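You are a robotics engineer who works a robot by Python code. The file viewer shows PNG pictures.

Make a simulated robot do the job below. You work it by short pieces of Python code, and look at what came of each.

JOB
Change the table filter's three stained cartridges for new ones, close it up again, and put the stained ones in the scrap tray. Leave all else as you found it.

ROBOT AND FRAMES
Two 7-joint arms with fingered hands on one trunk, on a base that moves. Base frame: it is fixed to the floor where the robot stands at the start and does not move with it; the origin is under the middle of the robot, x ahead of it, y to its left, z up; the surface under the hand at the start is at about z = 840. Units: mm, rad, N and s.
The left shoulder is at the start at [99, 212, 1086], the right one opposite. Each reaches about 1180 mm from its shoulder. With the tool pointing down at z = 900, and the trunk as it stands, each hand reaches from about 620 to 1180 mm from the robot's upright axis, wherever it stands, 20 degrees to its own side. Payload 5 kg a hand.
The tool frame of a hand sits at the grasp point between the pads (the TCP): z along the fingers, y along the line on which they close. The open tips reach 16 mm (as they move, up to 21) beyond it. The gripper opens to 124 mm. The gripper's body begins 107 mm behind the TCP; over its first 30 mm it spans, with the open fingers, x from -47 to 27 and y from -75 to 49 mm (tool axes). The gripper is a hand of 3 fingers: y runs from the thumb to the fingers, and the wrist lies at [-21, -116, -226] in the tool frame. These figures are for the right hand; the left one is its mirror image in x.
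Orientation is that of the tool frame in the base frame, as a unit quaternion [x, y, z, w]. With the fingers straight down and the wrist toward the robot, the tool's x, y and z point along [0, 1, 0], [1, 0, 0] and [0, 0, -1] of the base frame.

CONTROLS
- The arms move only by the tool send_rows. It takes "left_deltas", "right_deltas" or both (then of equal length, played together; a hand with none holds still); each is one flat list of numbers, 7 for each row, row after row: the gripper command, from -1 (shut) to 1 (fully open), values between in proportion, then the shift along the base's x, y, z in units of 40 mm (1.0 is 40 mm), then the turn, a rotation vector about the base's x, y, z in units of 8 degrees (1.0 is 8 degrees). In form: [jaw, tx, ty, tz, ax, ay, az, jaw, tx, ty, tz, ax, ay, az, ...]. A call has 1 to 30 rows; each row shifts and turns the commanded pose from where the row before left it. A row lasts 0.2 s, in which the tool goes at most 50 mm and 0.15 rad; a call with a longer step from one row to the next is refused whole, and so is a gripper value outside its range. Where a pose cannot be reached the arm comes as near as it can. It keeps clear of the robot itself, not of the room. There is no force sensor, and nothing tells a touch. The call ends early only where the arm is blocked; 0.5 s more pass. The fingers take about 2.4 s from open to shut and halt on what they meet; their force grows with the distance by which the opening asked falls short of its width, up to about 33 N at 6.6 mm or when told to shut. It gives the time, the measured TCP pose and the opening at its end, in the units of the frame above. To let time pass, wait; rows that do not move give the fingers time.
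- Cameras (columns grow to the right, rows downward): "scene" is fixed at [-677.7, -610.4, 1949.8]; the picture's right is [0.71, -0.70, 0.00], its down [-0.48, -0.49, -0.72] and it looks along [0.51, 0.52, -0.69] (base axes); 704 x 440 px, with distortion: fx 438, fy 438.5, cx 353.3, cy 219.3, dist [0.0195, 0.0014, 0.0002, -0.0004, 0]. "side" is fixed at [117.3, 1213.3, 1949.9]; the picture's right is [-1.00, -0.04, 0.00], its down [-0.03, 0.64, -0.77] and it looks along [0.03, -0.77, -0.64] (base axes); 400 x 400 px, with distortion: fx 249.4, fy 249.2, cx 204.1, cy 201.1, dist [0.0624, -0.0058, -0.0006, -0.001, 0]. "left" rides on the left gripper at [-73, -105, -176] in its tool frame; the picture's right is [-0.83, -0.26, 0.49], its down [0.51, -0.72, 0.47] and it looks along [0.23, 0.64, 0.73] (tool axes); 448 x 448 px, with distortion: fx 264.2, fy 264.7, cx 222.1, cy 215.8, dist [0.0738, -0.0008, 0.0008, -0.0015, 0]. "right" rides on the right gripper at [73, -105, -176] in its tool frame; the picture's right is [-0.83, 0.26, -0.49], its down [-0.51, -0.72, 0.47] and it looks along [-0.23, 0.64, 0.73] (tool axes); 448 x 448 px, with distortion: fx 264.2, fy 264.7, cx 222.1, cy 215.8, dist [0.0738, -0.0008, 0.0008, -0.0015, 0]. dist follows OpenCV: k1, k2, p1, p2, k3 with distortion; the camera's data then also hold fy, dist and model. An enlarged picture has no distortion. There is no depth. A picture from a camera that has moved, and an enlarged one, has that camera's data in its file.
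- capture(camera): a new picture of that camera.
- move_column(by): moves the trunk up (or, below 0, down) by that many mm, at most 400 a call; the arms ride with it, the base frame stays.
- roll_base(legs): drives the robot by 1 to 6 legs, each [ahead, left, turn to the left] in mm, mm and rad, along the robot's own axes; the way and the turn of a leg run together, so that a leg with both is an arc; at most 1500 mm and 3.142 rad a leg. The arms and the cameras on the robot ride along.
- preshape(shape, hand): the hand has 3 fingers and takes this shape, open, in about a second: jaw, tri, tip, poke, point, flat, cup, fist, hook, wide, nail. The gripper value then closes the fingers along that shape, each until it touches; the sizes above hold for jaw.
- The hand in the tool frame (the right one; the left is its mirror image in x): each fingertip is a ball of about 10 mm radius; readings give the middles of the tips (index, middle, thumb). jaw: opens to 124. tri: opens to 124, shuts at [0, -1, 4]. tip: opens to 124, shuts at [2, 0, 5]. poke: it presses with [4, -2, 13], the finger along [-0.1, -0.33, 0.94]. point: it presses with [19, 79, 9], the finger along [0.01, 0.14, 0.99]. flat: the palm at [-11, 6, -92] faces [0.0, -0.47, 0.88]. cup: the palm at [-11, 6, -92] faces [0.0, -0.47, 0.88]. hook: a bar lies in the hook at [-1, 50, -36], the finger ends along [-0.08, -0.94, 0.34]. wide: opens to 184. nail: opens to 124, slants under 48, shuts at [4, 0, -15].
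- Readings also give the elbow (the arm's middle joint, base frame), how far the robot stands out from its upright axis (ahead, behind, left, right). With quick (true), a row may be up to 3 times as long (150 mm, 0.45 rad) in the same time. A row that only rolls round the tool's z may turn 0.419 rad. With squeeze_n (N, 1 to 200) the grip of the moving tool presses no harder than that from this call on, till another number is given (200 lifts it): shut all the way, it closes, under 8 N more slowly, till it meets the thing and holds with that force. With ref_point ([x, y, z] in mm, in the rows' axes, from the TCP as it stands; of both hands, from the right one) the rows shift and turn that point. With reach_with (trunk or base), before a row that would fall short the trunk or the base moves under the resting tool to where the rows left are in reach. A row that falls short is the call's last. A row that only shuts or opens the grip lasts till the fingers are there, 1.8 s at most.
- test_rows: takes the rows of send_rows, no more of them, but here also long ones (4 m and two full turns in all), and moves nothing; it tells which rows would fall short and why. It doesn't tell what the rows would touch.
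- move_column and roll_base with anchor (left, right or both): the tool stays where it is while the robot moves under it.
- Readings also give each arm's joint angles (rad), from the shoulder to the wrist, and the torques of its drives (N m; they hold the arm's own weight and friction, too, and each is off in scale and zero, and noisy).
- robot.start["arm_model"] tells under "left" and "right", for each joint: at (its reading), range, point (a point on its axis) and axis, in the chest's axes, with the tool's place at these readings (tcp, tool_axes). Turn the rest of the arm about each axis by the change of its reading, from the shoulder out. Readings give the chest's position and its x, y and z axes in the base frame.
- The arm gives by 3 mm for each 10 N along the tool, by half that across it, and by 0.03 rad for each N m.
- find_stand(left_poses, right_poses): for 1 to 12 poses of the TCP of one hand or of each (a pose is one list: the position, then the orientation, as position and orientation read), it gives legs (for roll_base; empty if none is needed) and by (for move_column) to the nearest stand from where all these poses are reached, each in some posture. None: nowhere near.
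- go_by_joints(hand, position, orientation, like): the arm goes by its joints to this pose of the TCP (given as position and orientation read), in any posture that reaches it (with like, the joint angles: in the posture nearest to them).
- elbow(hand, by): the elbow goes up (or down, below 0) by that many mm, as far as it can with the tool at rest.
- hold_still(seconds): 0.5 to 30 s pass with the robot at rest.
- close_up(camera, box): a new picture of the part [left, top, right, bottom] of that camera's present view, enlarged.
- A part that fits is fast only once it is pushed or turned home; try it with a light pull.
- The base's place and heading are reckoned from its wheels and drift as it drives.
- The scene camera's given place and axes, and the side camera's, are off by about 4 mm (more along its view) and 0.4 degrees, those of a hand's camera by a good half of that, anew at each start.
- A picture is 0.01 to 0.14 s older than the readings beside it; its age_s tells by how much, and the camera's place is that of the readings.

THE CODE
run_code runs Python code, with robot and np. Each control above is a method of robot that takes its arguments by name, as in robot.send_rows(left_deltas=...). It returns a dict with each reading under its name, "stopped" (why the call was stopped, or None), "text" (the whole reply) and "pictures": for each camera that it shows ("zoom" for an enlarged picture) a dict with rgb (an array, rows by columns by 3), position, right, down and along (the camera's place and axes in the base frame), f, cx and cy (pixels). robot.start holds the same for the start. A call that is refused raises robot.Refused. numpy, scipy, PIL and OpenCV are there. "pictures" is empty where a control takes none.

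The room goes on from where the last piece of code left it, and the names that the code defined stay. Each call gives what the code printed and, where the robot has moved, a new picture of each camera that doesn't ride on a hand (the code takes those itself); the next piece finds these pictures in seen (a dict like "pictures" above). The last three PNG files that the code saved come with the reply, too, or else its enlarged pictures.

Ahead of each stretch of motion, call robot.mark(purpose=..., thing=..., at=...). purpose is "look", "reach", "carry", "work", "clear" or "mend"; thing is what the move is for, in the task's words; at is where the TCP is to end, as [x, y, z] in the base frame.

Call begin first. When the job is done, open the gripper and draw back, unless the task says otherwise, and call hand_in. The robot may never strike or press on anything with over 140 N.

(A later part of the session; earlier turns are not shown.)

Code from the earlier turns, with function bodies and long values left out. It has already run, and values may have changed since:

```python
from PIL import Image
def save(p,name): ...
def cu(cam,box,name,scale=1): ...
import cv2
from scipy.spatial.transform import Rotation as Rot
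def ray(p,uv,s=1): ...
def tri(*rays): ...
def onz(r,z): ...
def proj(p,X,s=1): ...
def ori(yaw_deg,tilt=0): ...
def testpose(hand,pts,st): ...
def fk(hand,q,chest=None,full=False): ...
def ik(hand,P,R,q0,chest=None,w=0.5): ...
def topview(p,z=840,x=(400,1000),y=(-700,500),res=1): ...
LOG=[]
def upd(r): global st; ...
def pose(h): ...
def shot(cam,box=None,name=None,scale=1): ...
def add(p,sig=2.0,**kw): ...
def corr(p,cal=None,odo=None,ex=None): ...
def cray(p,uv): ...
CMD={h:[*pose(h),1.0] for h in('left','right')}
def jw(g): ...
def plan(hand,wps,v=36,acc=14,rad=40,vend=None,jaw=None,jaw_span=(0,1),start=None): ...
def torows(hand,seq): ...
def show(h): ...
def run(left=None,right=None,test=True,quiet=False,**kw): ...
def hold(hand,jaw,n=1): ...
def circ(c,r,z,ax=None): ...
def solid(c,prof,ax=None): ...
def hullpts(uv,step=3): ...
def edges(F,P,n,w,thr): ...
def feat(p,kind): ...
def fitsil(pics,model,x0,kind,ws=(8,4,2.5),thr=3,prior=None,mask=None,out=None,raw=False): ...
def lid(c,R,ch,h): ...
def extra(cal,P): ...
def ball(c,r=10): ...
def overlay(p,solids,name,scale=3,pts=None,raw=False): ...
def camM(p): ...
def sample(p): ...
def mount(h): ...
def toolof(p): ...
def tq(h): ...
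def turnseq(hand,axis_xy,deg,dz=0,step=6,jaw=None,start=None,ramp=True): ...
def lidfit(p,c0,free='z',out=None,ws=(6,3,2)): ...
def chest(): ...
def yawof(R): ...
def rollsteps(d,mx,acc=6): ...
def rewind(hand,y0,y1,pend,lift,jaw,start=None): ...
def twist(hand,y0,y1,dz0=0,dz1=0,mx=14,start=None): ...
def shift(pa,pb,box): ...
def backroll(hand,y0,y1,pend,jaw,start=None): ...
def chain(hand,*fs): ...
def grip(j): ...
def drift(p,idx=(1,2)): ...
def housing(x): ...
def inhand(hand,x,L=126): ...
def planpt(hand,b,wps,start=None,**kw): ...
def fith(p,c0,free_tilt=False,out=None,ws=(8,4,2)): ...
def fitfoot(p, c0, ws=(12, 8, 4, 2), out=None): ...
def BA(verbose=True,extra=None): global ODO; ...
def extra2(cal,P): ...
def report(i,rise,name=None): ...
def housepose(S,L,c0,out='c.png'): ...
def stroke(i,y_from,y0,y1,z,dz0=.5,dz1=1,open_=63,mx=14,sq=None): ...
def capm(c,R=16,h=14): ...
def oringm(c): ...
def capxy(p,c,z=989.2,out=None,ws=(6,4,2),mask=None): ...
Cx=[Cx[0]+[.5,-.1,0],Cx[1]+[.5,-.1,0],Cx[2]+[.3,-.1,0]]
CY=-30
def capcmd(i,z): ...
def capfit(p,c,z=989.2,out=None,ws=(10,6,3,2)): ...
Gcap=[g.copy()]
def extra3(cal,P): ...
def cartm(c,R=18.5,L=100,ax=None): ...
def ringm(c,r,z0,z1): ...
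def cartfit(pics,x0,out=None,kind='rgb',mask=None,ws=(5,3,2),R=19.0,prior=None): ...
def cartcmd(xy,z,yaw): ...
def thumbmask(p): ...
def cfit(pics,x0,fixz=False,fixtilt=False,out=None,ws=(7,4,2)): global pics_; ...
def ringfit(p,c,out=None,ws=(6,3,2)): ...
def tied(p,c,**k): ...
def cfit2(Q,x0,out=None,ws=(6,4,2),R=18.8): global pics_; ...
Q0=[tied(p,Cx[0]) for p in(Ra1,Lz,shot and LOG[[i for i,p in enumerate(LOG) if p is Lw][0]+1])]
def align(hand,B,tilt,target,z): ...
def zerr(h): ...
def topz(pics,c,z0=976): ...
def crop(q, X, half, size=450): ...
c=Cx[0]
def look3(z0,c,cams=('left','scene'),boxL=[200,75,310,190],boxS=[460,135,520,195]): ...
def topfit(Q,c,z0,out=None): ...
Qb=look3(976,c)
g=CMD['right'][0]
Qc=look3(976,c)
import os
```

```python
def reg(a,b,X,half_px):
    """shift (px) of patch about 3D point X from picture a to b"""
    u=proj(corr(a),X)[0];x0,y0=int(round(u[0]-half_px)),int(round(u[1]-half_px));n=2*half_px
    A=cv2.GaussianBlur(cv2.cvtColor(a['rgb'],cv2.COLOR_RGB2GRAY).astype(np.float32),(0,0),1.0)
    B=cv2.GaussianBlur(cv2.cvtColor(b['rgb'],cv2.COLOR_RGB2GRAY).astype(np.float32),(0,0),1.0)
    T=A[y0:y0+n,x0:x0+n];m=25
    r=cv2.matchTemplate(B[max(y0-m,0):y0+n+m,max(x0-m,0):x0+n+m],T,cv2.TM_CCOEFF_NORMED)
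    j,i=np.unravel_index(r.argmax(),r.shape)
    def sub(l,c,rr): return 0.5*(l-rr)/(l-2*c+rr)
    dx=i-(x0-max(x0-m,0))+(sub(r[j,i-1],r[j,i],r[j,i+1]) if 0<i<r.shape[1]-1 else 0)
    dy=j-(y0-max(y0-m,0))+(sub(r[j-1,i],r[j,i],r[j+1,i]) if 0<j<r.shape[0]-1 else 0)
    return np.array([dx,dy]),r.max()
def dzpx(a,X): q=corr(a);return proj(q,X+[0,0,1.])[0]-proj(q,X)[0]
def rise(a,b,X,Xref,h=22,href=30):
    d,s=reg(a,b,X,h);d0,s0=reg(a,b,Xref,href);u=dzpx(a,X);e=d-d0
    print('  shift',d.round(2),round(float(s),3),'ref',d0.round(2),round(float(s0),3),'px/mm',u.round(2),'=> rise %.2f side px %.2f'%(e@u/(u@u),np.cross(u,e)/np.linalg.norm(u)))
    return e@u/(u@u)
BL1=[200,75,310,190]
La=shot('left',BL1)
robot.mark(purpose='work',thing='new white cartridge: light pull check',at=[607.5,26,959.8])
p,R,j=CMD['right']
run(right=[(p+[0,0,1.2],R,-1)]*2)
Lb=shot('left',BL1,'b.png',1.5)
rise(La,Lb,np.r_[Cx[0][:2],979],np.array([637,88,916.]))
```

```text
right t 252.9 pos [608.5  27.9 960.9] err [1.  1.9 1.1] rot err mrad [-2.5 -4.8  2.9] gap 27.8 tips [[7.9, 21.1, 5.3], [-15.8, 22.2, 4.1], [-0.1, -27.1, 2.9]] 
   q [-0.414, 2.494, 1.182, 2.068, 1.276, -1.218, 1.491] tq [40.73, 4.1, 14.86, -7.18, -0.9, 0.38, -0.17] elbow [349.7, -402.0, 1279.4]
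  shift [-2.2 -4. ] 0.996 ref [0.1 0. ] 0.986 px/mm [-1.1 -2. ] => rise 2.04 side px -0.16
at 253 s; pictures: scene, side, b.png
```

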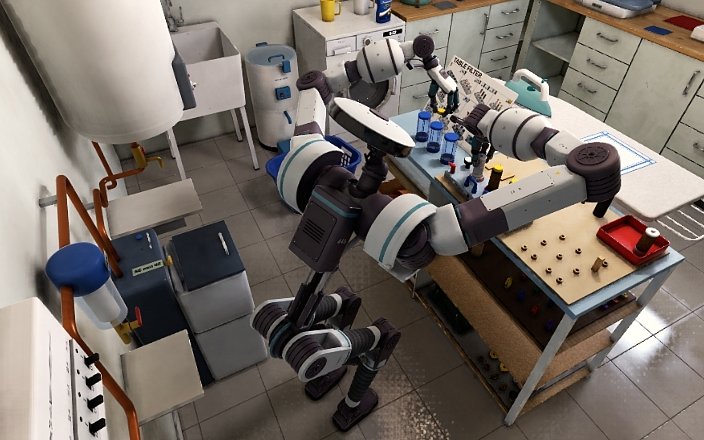

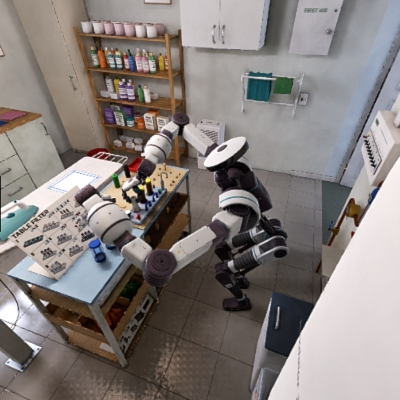

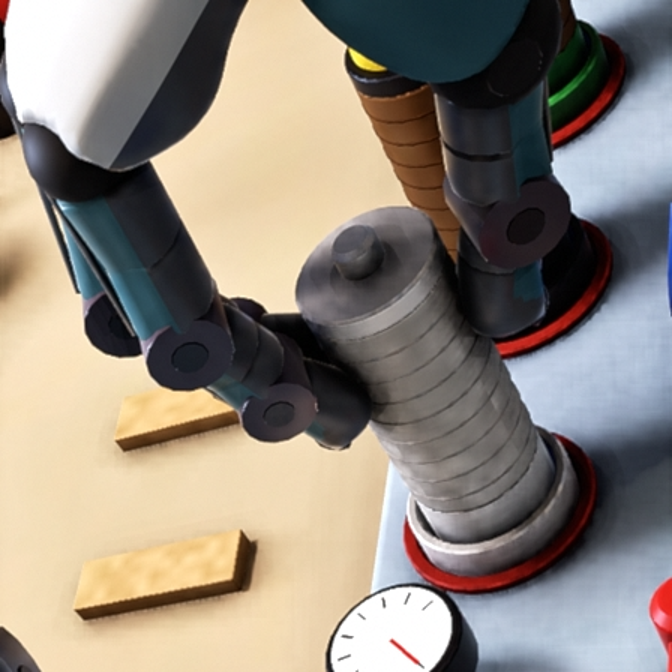

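```python
ims=[]
for k in [101,103,116,118,125,127,130,136]:
    p=LOG[k];c=Cx[0]
    x=ringfit(p,c);q=corr(p);q['position']=q['position']+np.r_[c[:2]-x,0]
    im=crop(q,np.r_[c[:2],976.],35,350)
    cv2.putText(im,str(k),(5,20),cv2.FONT_HERSHEY_SIMPLEX,.7,(255,255,0),2)
    ims.append(im)
Image.fromarray(np.vstack([np.hstack(ims[:4]),np.hstack(ims[4:])])).save('a.png')
```

```text
at 253 s; pictures: a.png
```

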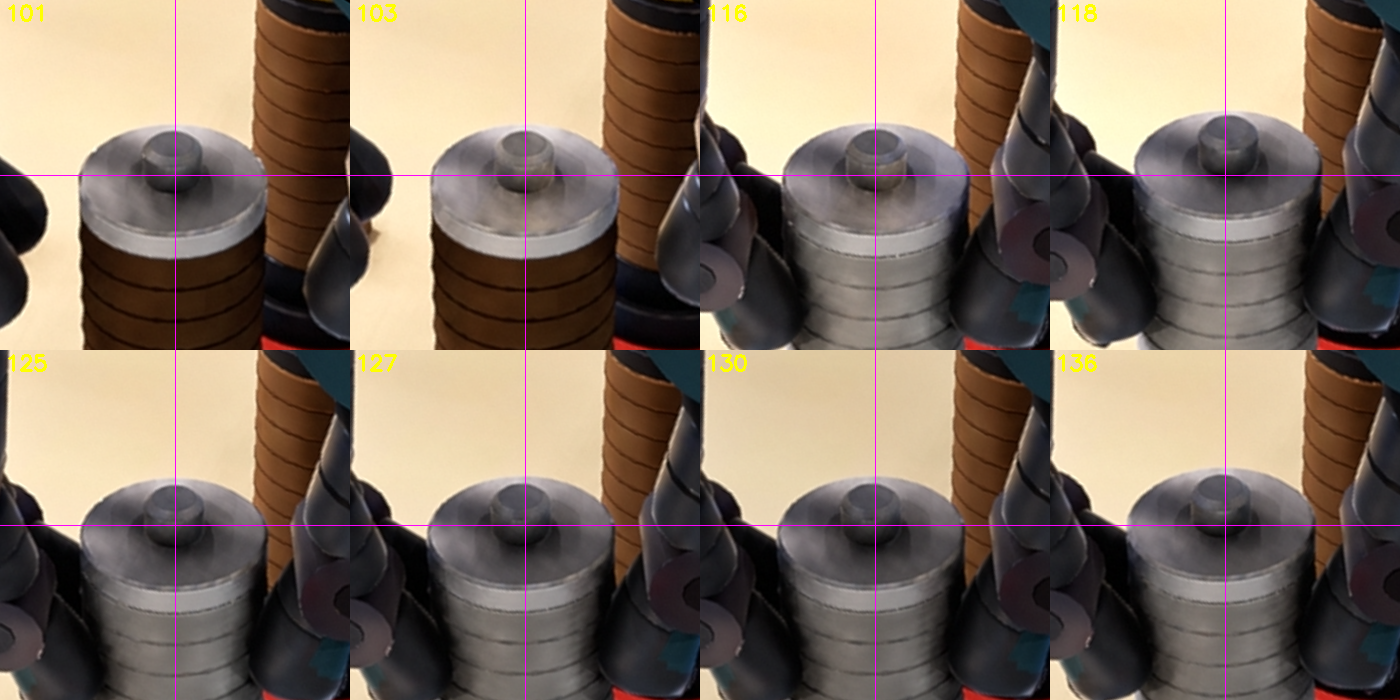

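```python
p,R,j=CMD['right']
robot.mark(purpose='work',thing='new white cartridge: lift clear to press it home again',at=[607,26,984])
run(right=plan('right',[(np.array([607.1,26,984.]),R)],v=12,acc=8))
Q=look3(1001,Cx[0],cams=('right','left','scene'))
x,B=cfit2(Q,[*Cx[0][:2],1002,0,0],out='a.png')
print(B-Cx[0],x[:3]-Cx[0])
```

```text
right t 254.2 pos [609.2  26.9 983.5] err [ 2.1  0.9 -0.5] rot err mrad [-1.1 -3.4  2.8] gap 27.8 tips [[7.9, 21.1, 5.3], [-15.8, 22.2, 4.1], [-0.1, -27.1, 2.9]] 
   q [-0.38, 2.492, 1.194, 2.054, 1.323, -1.229, 1.459] tq [40.59, 4.86, 15.1, -7.59, -0.89, 0.34, -0.15] elbow [342.3, -403.0, 1287.1]
top [ 608.9   22.7 1001.5] tilt [-6.3 15.3] bottom [607.4  22.1 901.5] res 0.41
[  -0.3   -0.3 -104.5] [ 1.3  0.3 -4.5]
at 254 s; pictures: scene, side, a.png
```

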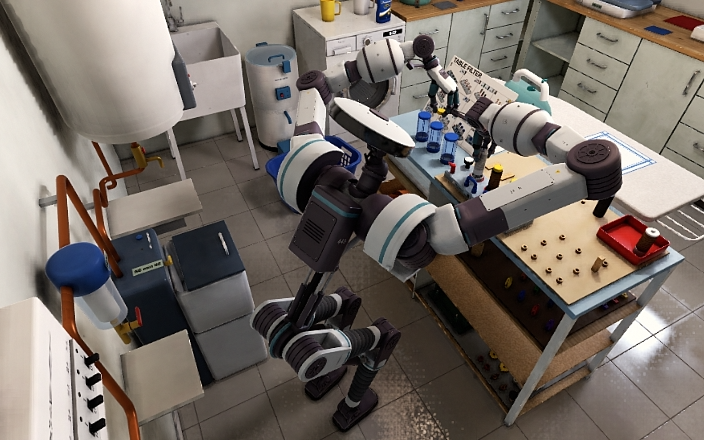

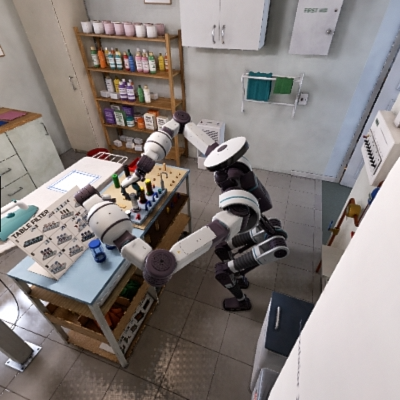

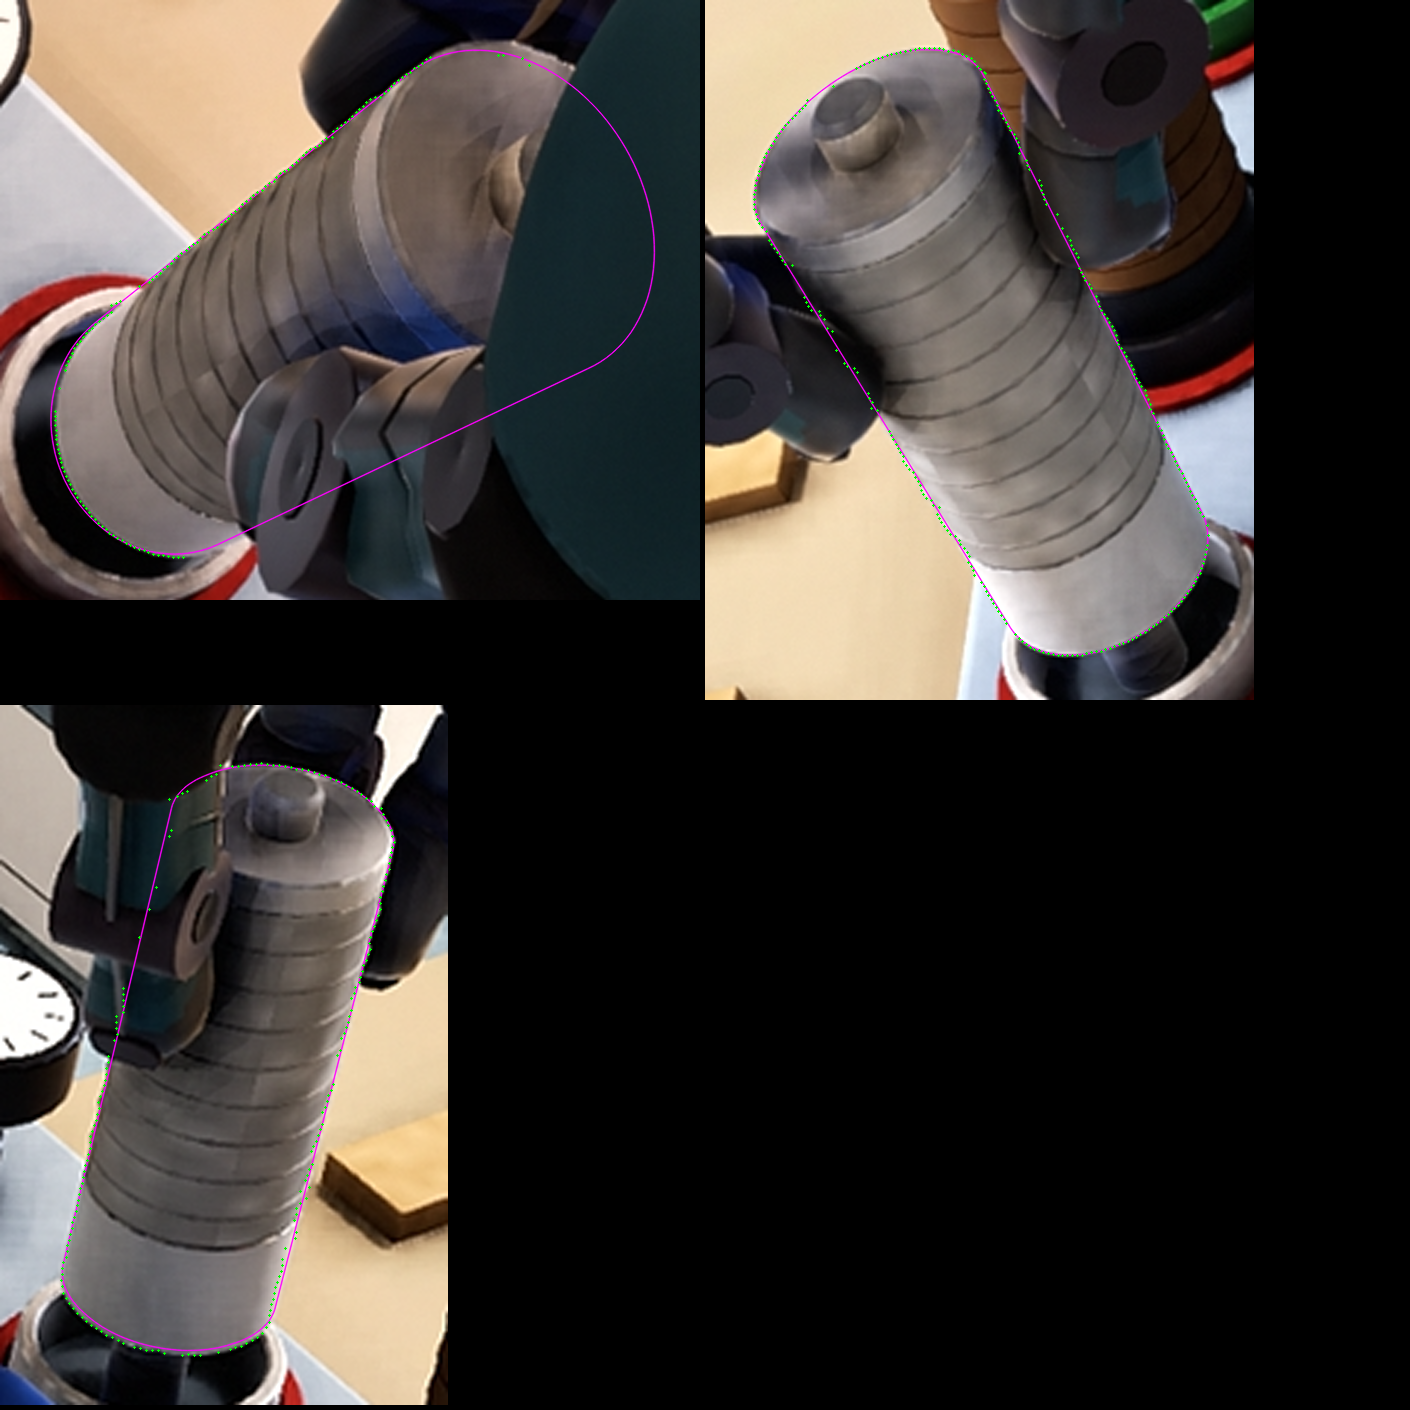

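```python
pa,Ra=align('right',B,x[3:5]*0.8,Cx[0],875.6)
print(pa,(Ra*ori(0).inv()).as_rotvec()*1000)
robot.mark(purpose='work',thing='new white cartridge: press home in socket 1',at=list(map(float,pa)))
up=pa+[0,0,22]
s=plan('right',[(up,Ra),(pa+[0,0,-14],Ra,7)],v=10,acc=6,rad=2)
run(right=s+[s[-1]])
Lc=shot('left',BL1,'b.png',1.5)
rise(La,Lc,np.r_[Cx[0][:2],979],np.array([637,88,916.]))
Q=look3(976,Cx[0]);print(topfit(Q,Cx[0],975.5))
SEAT1=pa.copy()
```

```text
[606.4  25.9 958.1] [ 9.  13.8  0.1]
right t 255.9 pos [607.2  27.4 956. ] err [ 0.8  1.5 11.9] rot err mrad [ 0.9 -6.7  2.7] gap 28.4 tips [[7.9, 21.1, 5.3], [-15.8, 22.2, 4.1], [-0.1, -27.1, 2.9]] 
   q [-0.412, 2.491, 1.173, 2.08, 1.253, -1.208, 1.511] tq [25.2, 7.58, 3.56, -3.01, 0.88, 0.24, -0.26] elbow [349.5, -402.2, 1276.2]
  shift [0.5 3.1] 0.996 ref [0.8 0. ] 0.468 px/mm [-1.1 -2. ] => rise -1.13 side px -1.75
[ -0.7   0.2 975.5]
at 256 s; pictures: scene, side, b.png
```

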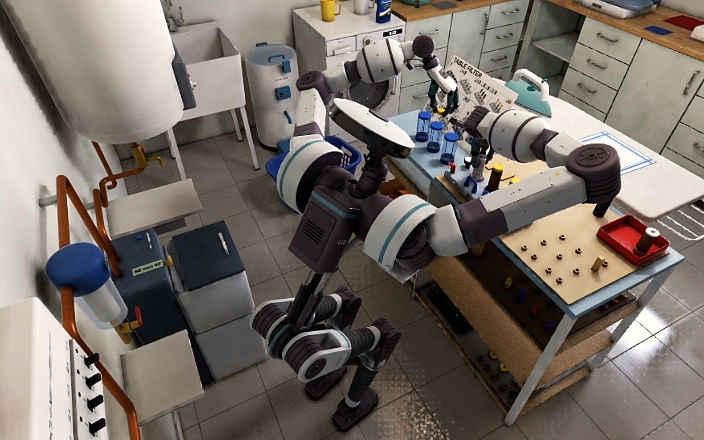

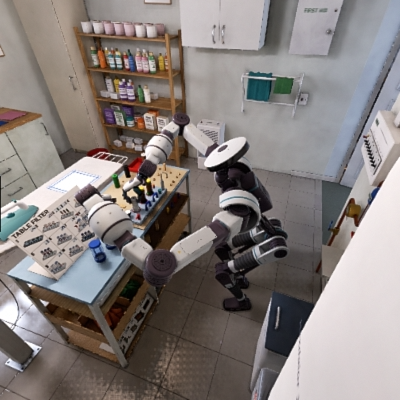

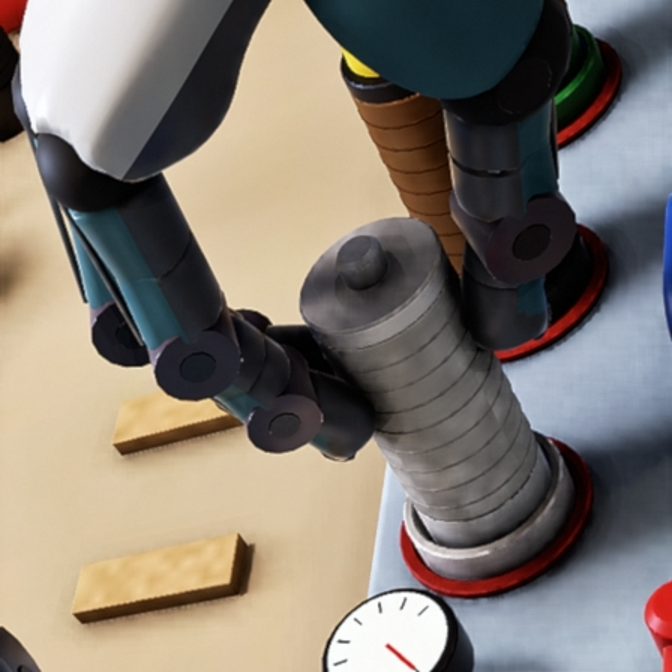

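```python
WAITR=np.array([665.,-310,1060]);WRY=62
p,R,j=CMD['right']
s0=plan('right',[(SEAT1+[0,0,-2.5],R)],v=8,acc=8)
robot.mark(purpose='clear',thing='new white cartridge',at=list(WAITR))
sr=chain('right',lambda c:plan('right',[(SEAT1+[0,0,-2.5],R)],v=8,acc=8,start=c),grip(jw(54)))
run(right=sr,quiet=True)
Q=look3(976,Cx[0]);print('free standing',topfit(Q,Cx[0],975.5))
sr=plan('right',[(np.array([608,26,1045.]),ori(0),25),(np.array([660,-150,1065.]),ori(25)),(WAITR,ori(WRY))],rad=[25,80])
hov=Gcap[0]+[0,0,15]
sl=plan('left',[(np.array([hov[0]+8,hov[1]+40,1040]),ori(CY-5)),(hov,ori(CY),15)],rad=30)
print(len(sr),len(sl),Gcap[0])
sl=[tuple(CMD['left'])]*6+sl
for k in range(max(len(sr),len(sl))):
    a=sr[min(k,len(sr)-1)][0];b=sl[min(k,len(sl)-1)][0];print(k,a.round(0),b.round(0),round(np.linalg.norm((a-b)[:2])))
```

```text
free standing [ -0.8  -0.6 975.8]
17 13 [603.5  20.5 991. ]
0 [606.  26. 962.] [ 655.  265. 1050.] 244
1 [607.  26. 981.] [ 655.  265. 1050.] 244
2 [ 607.   26. 1006.] [ 655.  265. 1050.] 244
3 [ 608.   25. 1029.] [ 655.  265. 1050.] 244
4 [ 611.   15. 1044.] [ 655.  265. 1050.] 254
5 [ 620.  -15. 1050.] [ 655.  265. 1050.] 282
6 [ 630.  -48. 1053.] [ 654.  260. 1050.] 309
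7 [ 640.  -81. 1057.] [ 650.  243. 1049.] 324
8 [ 648. -114. 1060.] [ 645.  216. 1048.] 330
9 [ 654. -145. 1062.] [ 638.  186. 1046.] 331
10 [ 659. -175. 1063.] [ 632.  156. 1045.] 332
11 [ 662. -205. 1063.] [ 625.  125. 1043.] 332
12 [ 663. -234. 1062.] [ 619.   95. 1042.] 331
13 [ 664. -262. 1061.] [ 614.   71. 1039.] 337
14 [ 664. -289. 1061.] [ 611.   57. 1033.] 350
15 [ 665. -305. 1060.] [ 609.   46. 1027.] 355
16 [ 665. -310. 1060.] [ 606.   35. 1019.] 350
17 [ 665. -310. 1060.] [ 604.   25. 1010.] 340
18 [ 665. -310. 1060.] [ 604.   21. 1006.] 336
at 258 s; pictures: scene, side, 345_zoom.png, 346_zoom.png
```

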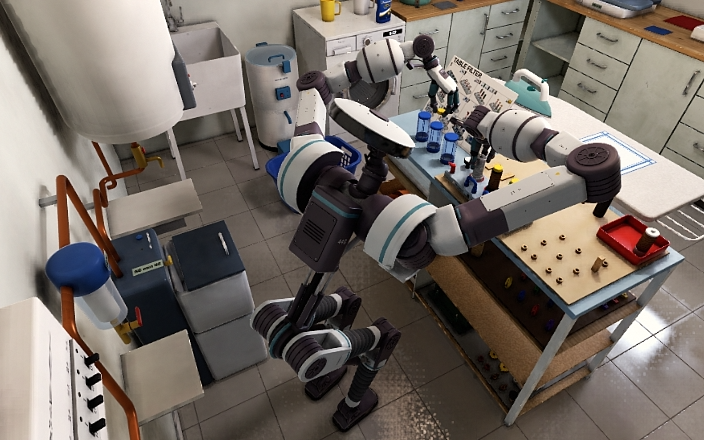

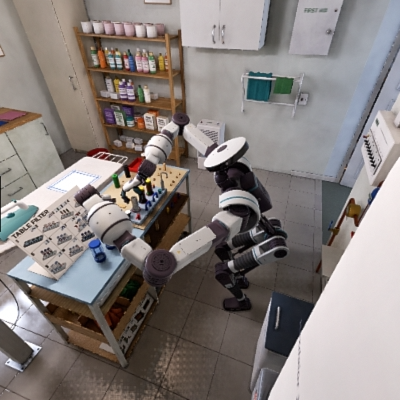

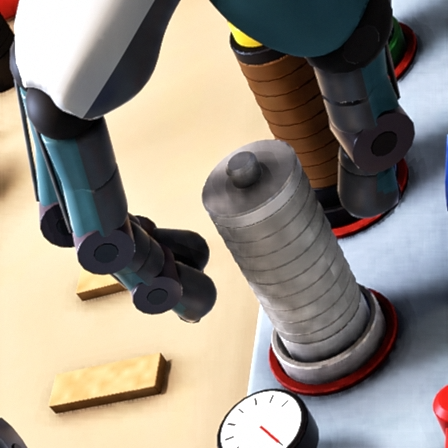

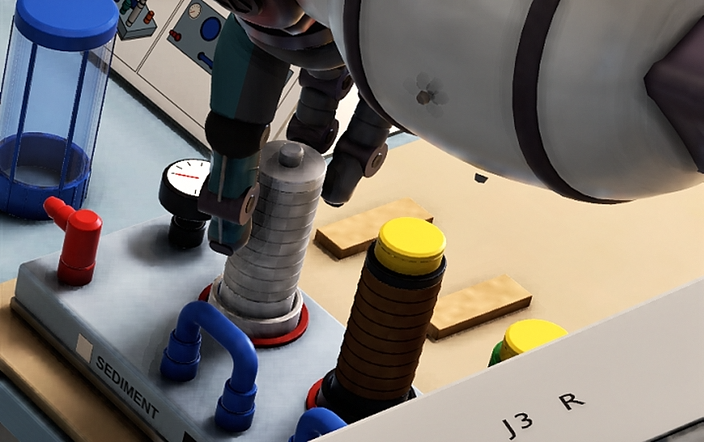

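```python
robot.mark(purpose='carry',thing='yellow cap 1 onto the new white cartridge',at=list(map(float,hov)))
run(left=sl,right=sr)
Rr=shot('right',None,'a.png',1.5)
L=shot('left',[170,200,290,320],'b.png',1.5)
S=shot('scene',[460,135,520,195],'c.png',1.5)
```

```text
left t 262.2 pos [ 604.1   20.6 1004.2] err [ 0.6  0.1 -1.8] rot err mrad [ 5.5 -1.5  0. ] gap 23.5 tips [[-8.7, 19.5, 5.4], [16.0, 20.4, 3.8], [-0.6, -21.6, 3.4]] 
   q [2.438, 0.595, -1.532, 1.965, 1.314, -1.239, 0.92] tq [42.37, -5.23, 18.91, -3.77, -0.26, 1.6, -0.16] elbow [397.5, 522.5, 1187.1]
right t 262.2 pos [ 666.1 -310.6 1059.8] err [ 1.1 -0.6 -0.2] rot err mrad [ 3.9 -1.  -2.2] gap 54.3 tips [[7.6, 36.8, 4.5], [-16.2, 36.9, 5.2], [0.9, -37.8, 3.1]] 
   q [-0.525, 2.03, 1.41, 1.497, 2.15, -1.292, -0.7] tq [37.28, 14.34, 16.27, -4.08, 0.4, 0.91, -0.15] elbow [219.3, -555.0, 1180.0]
at 262 s; pictures: scene, side, a.png, b.png, c.png
```

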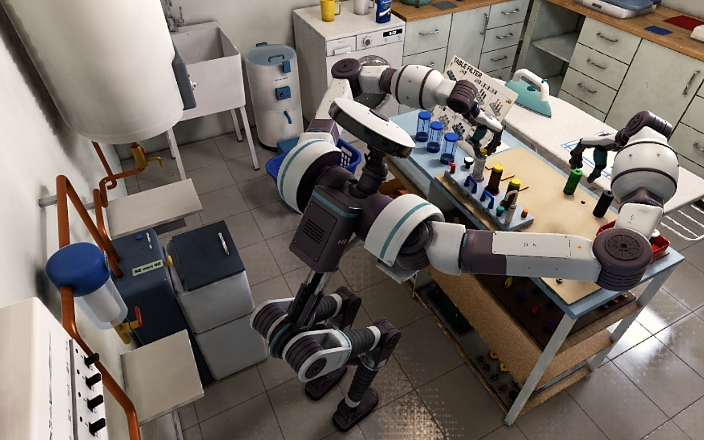

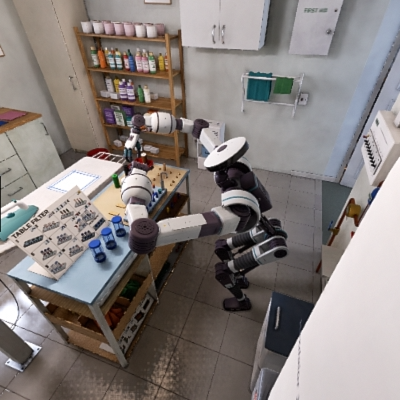

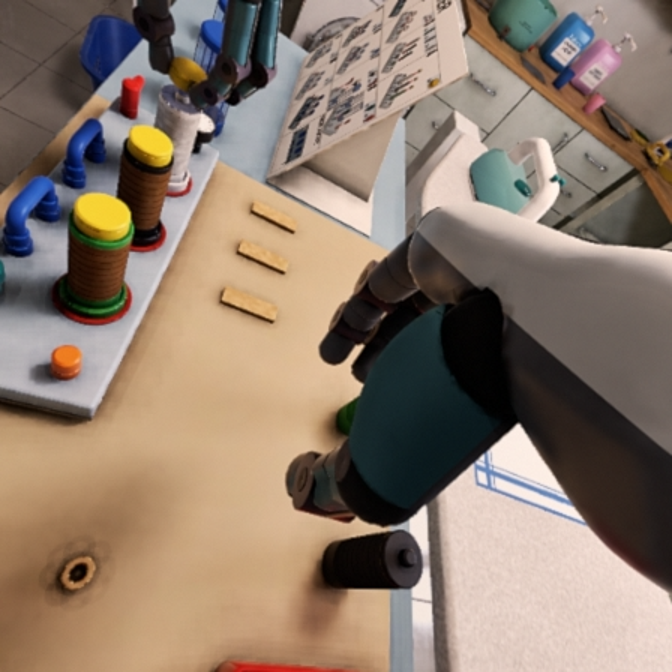

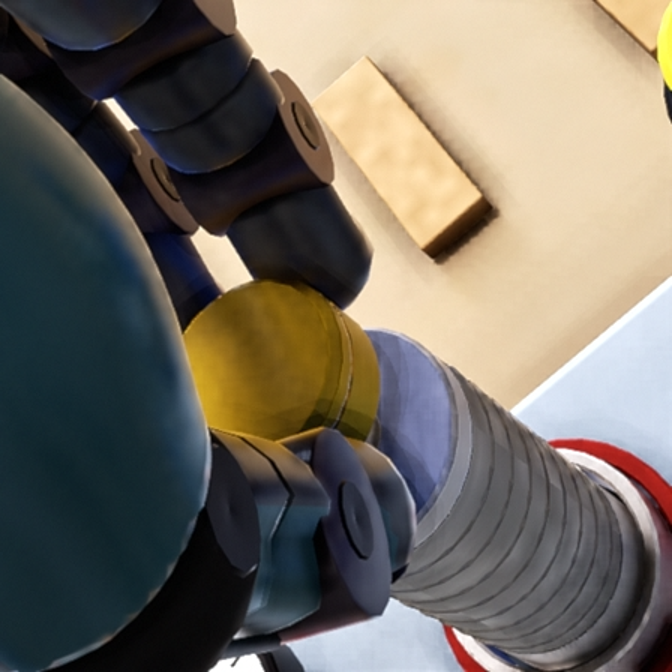

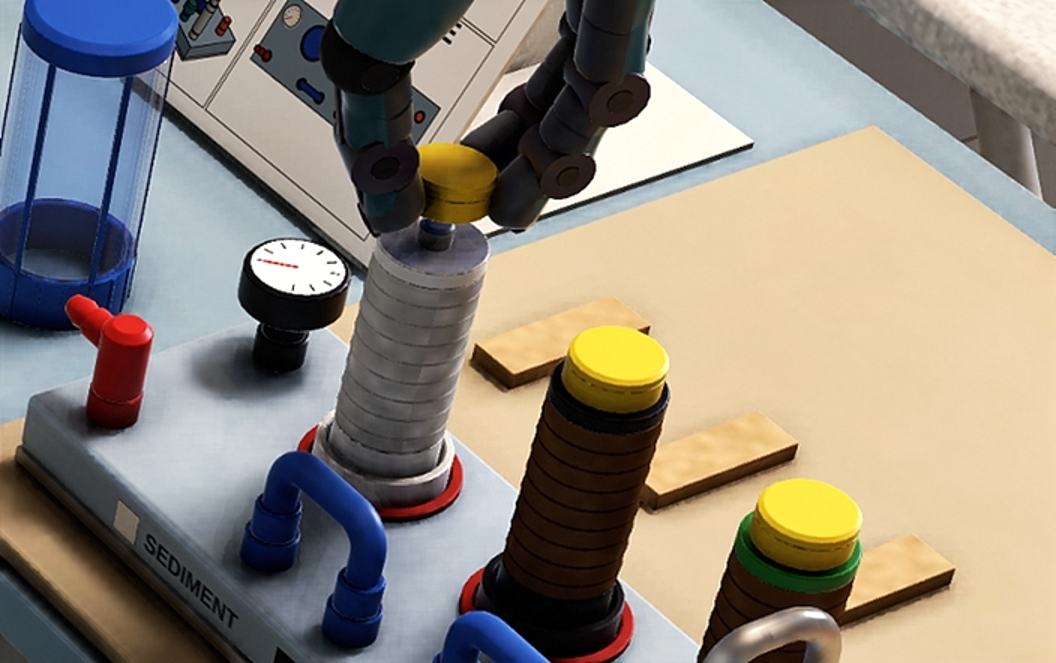

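```python
def boxat(cam,X,half,p=None):
    p=p or shot(cam)
    u=proj(corr(p),X)[0];W,H=p['rgb'].shape[1::-1]
    x0=np.clip(u[0]-half,0,W-2*half);y0=np.clip(u[1]-half,0,H-2*half);return [x0,y0,x0+2*half,y0+2*half]
Rr=shot('right',[80,30,170,140],'a.png',2)
X=np.r_[Cx[0][:2],990.]
ims=[crop(corr(p),X,35,450) for p in (Rr,L,S)]
Image.fromarray(np.hstack(ims)).save('b.png')
```

```text
at 262 s; pictures: a.png, b.png
```

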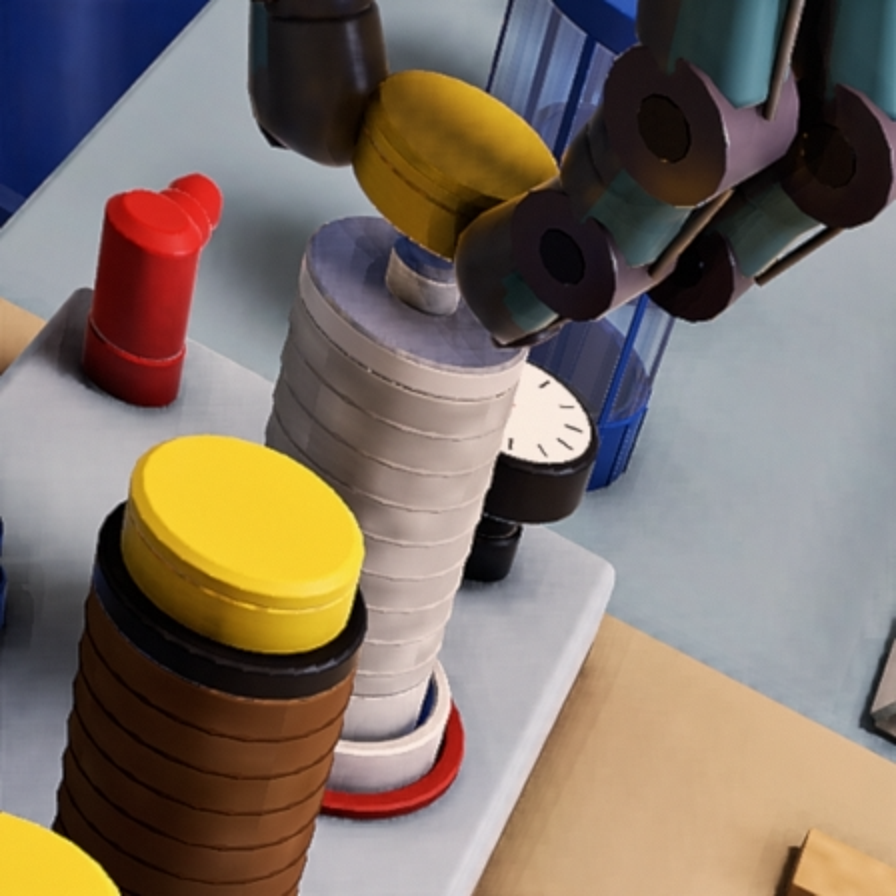

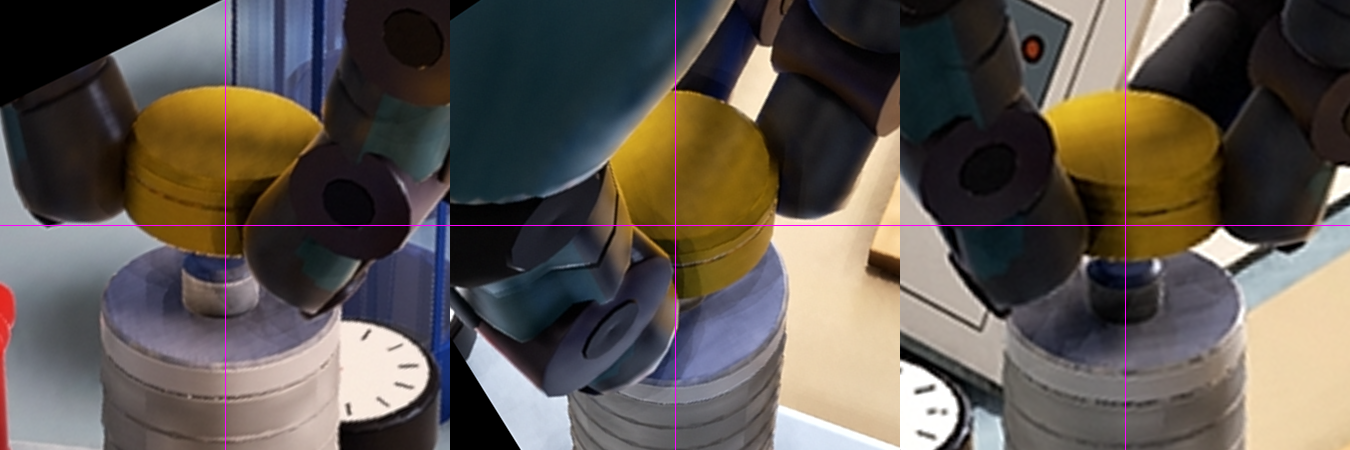

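```python
def upof(q,c):
    up=proj(q,np.r_[c[:2],1000])[0]-proj(q,np.r_[c[:2],976])[0];return up/np.linalg.norm(up)
def colmask(p,pred,dil=2):
    from scipy.ndimage import binary_dilation
    return binary_dilation(pred(p['rgb'].astype(float)),iterations=dil)
def bodytie(p,c,out=None,ztop=975.6):
    """camera shifted sideways so that the cartridge's upper flanks sit on the axis c"""
    q=corr(p);up=upof(q,c);d=np.r_[c[:2],970]-q['position'];r=np.cross(d,[0,0,1.]);r/=np.linalg.norm(r)
    x,m,n=fitsil([q],lambda x,_:[solid(np.r_[c[:2],ztop]+x[0]*r,[(18.8,-1),(18.8,-25)])],[0.],'rgb',ws=(7,4,2),mask=lambda i,j,P,n:np.abs(n@up)<.3,raw=True,out=out)
    return x[0],r
def capfit(Q,x0,out=None,ws=(8,5,3,2),tiltprior=100):
    def bright(q,P,n):
        # keep outline points that have yellow just inside
        u=np.clip(np.round(P-n*5).astype(int),0,[q['rgb'].shape[1]-1,q['rgb'].shape[0]-1]);a=q['rgb'][u[:,1],u[:,0]].astype(float)
        return (a[:,0]>70)&(a[:,2]<0.45*a[:,1])&(a[:,1]>0.6*a[:,0])
    x,m,n=fitsil(Q,lambda x,_:[solid(x[:3],[(14.3,0),(15.5,-1.2),(15.5,-13.3)],x[3:5]/1000)],x0,'yellow',ws=ws,mask=lambda i,j,P,n:bright(Q[i],P,n),raw=True,out=out,prior=lambda x:x[3:5]/tiltprior)
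    print('cap',x.round(1),'res',round(m,2),n);return x
c=Cx[0]
Q=[]
for p in (Rr,L,S):
    xr=ringfit(p,c);q=corr(p);print(p['cam'],'ring off',xr-c[:2]);b,r=bodytie(p,c);print('   body side',round(b,2),r.round(2));Q.append(q)
x=capfit(Q,[c[0],c[1],1004,0,0],out='a.png')
print('top',topfit(Q,c,975.6,out='b.png'))
```

```text
right ring off [0.5 0.4]
   body side -0.44 [ 1.  -0.1  0. ]
left ring off [-0.7  0. ]
   body side 0.13 [ 0.1 -1.   0. ]
scene ring off [0.9 0.1]
   body side -0.14 [ 0.4 -0.9  0. ]
cap [ 608.    22.1 1006.2   58.6   43.7] res 0.51 193
top [ -0.7   0.9 976. ]
at 262 s; pictures: a.png, b.png
```

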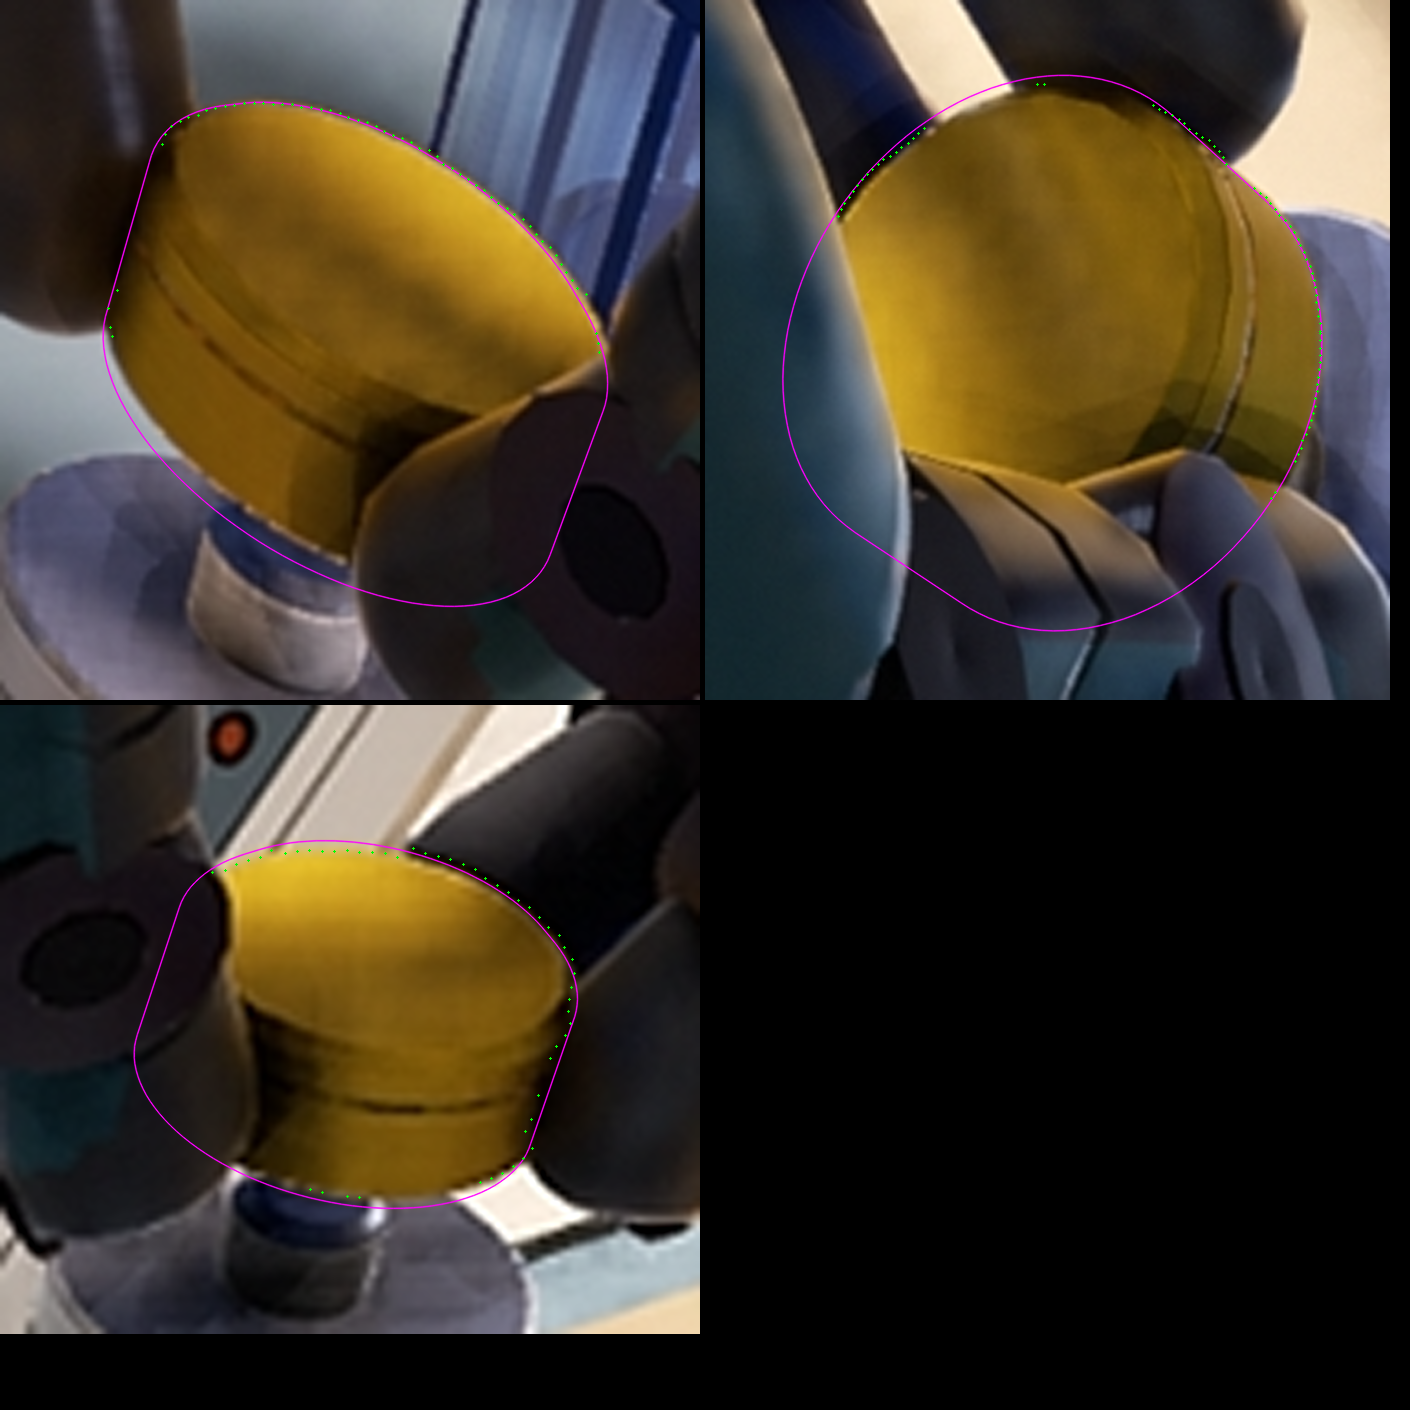

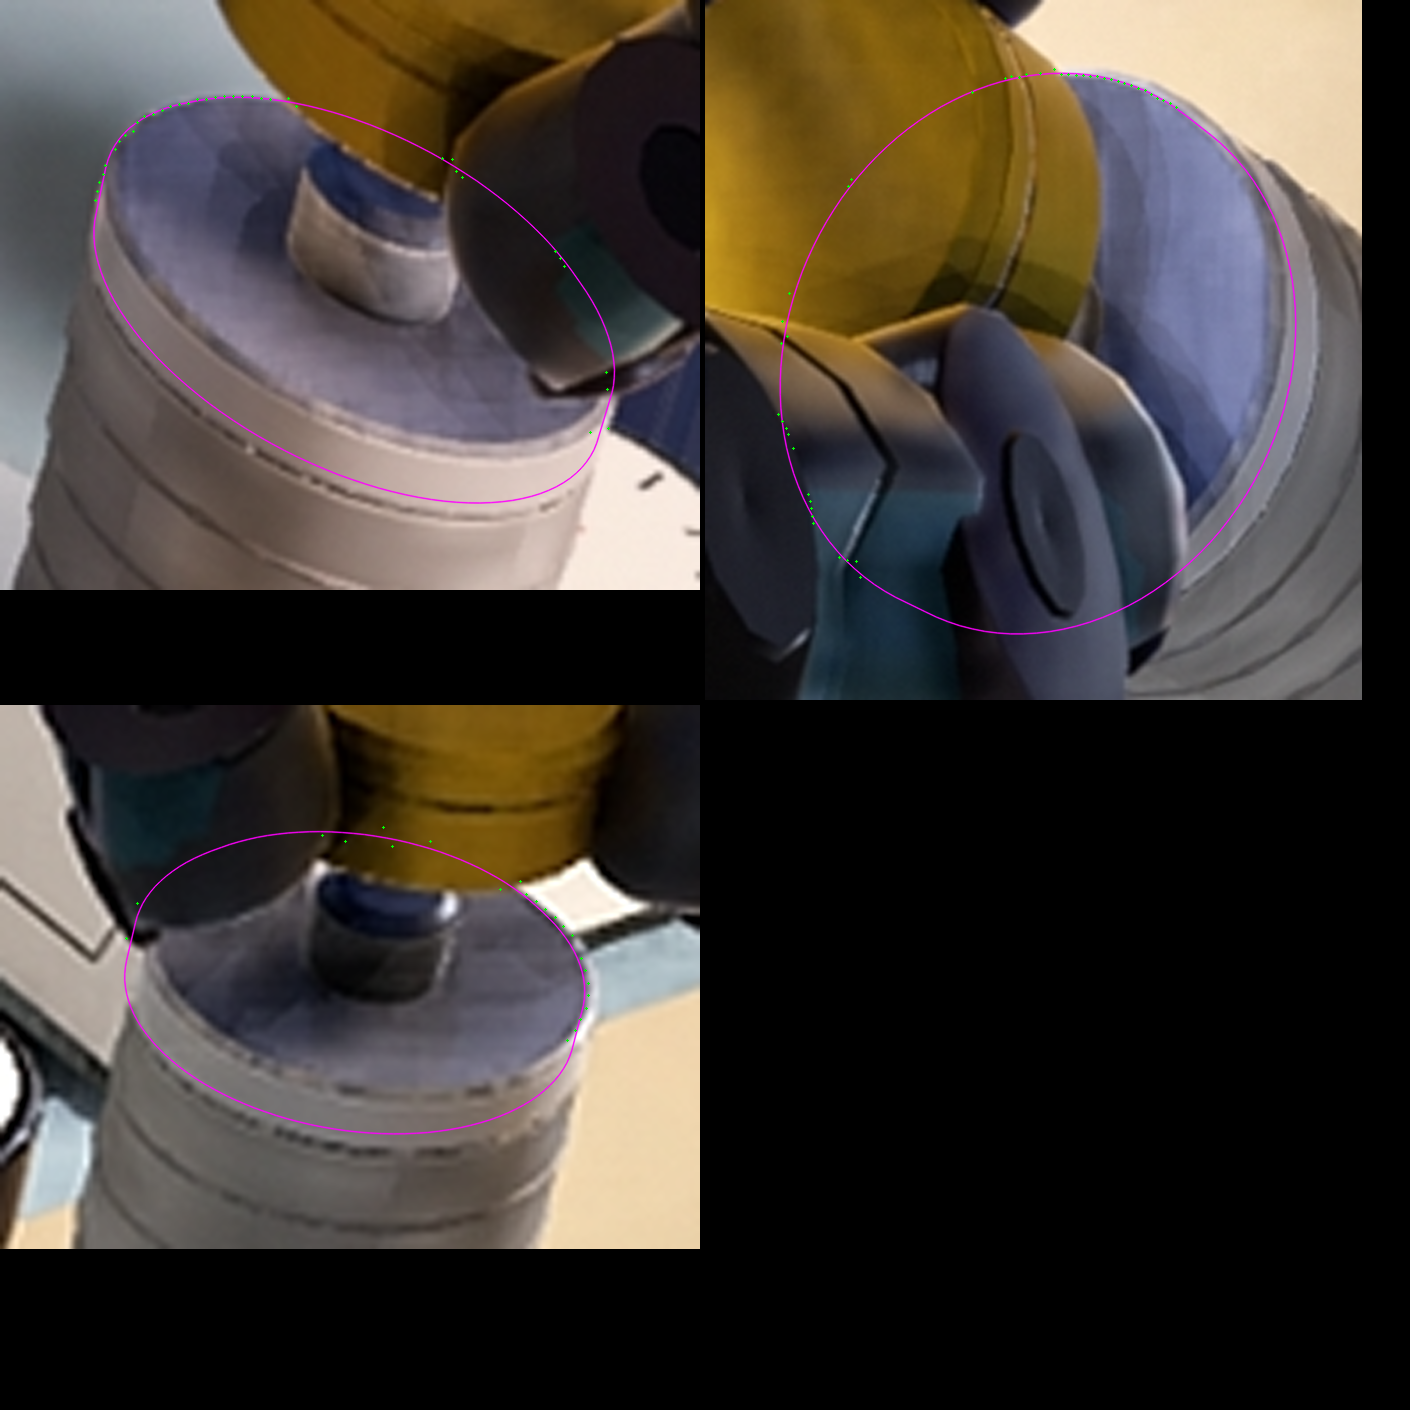

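```python
qR,qL,qS=Q
def capsolid(x,R,h,ch=1.2): return solid(x[:3],[(R-ch,0),(R,-ch),(R,-h)],x[3:5]/1000)
x2,m,n=fitsil([qR,qS],lambda x,_:[capsolid(np.r_[x[:3],0,0],x[3],x[4])],[*Cx[1][:2],989.2,15.3,13],'rgb',ws=(8,5,3,2),raw=True,out='a.png')
print(x2,m,n,x2[:2]-Cx[1][:2])
CAPR,CAPH=x2[3:5]
def capfit(Q,x0,out=None,ws=(10,6,3,2),tiltprior=100):
    def ok(q,P,n):
        def at(d):
            u=np.clip(np.round(P+n*d).astype(int),0,[q['rgb'].shape[1]-1,q['rgb'].shape[0]-1]);return q['rgb'][u[:,1],u[:,0]].astype(float)
        k=q['f']/np.linalg.norm(q['position']-x0[:3])
        a=at(-2.2*k);return (a[:,0]>70)&(a[:,2]<0.45*a[:,1])&(a[:,1]>0.6*a[:,0])
    x0=np.array(x0,float)
    x,m,n=fitsil(Q,lambda x,_:[capsolid(x,CAPR,CAPH)],x0,'rgb',ws=ws,mask=lambda i,j,P,n:ok(Q[i],P,n),raw=True,out=out,prior=lambda x:x[3:5]/tiltprior)
    B=x[:3]+Rot.from_rotvec([x[3]/1000,x[4]/1000,0]).apply([0,0,-CAPH])
    print('cap',x.round(1),'bottom',B.round(1),'res',round(m,2),n);return x,B
x,B=capfit([qR,qS],[c[0],c[1],1006,0,0])
x,B=capfit(Q,x,out='b.png')
```

```text
[580.7 -62.6 988.8  16.   12. ] 0.21872463266888076 264 [-0.1  0.9]
cap [ 608.9   23.5 1005.4   30.1   65.2] bottom [608.2  23.9 993.4] res 0.28 152
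cap [ 609.    24.4 1004.9   29.1   60.9] bottom [608.2  24.7 992.9] res 0.38 199
at 262 s; pictures: a.png, b.png
```

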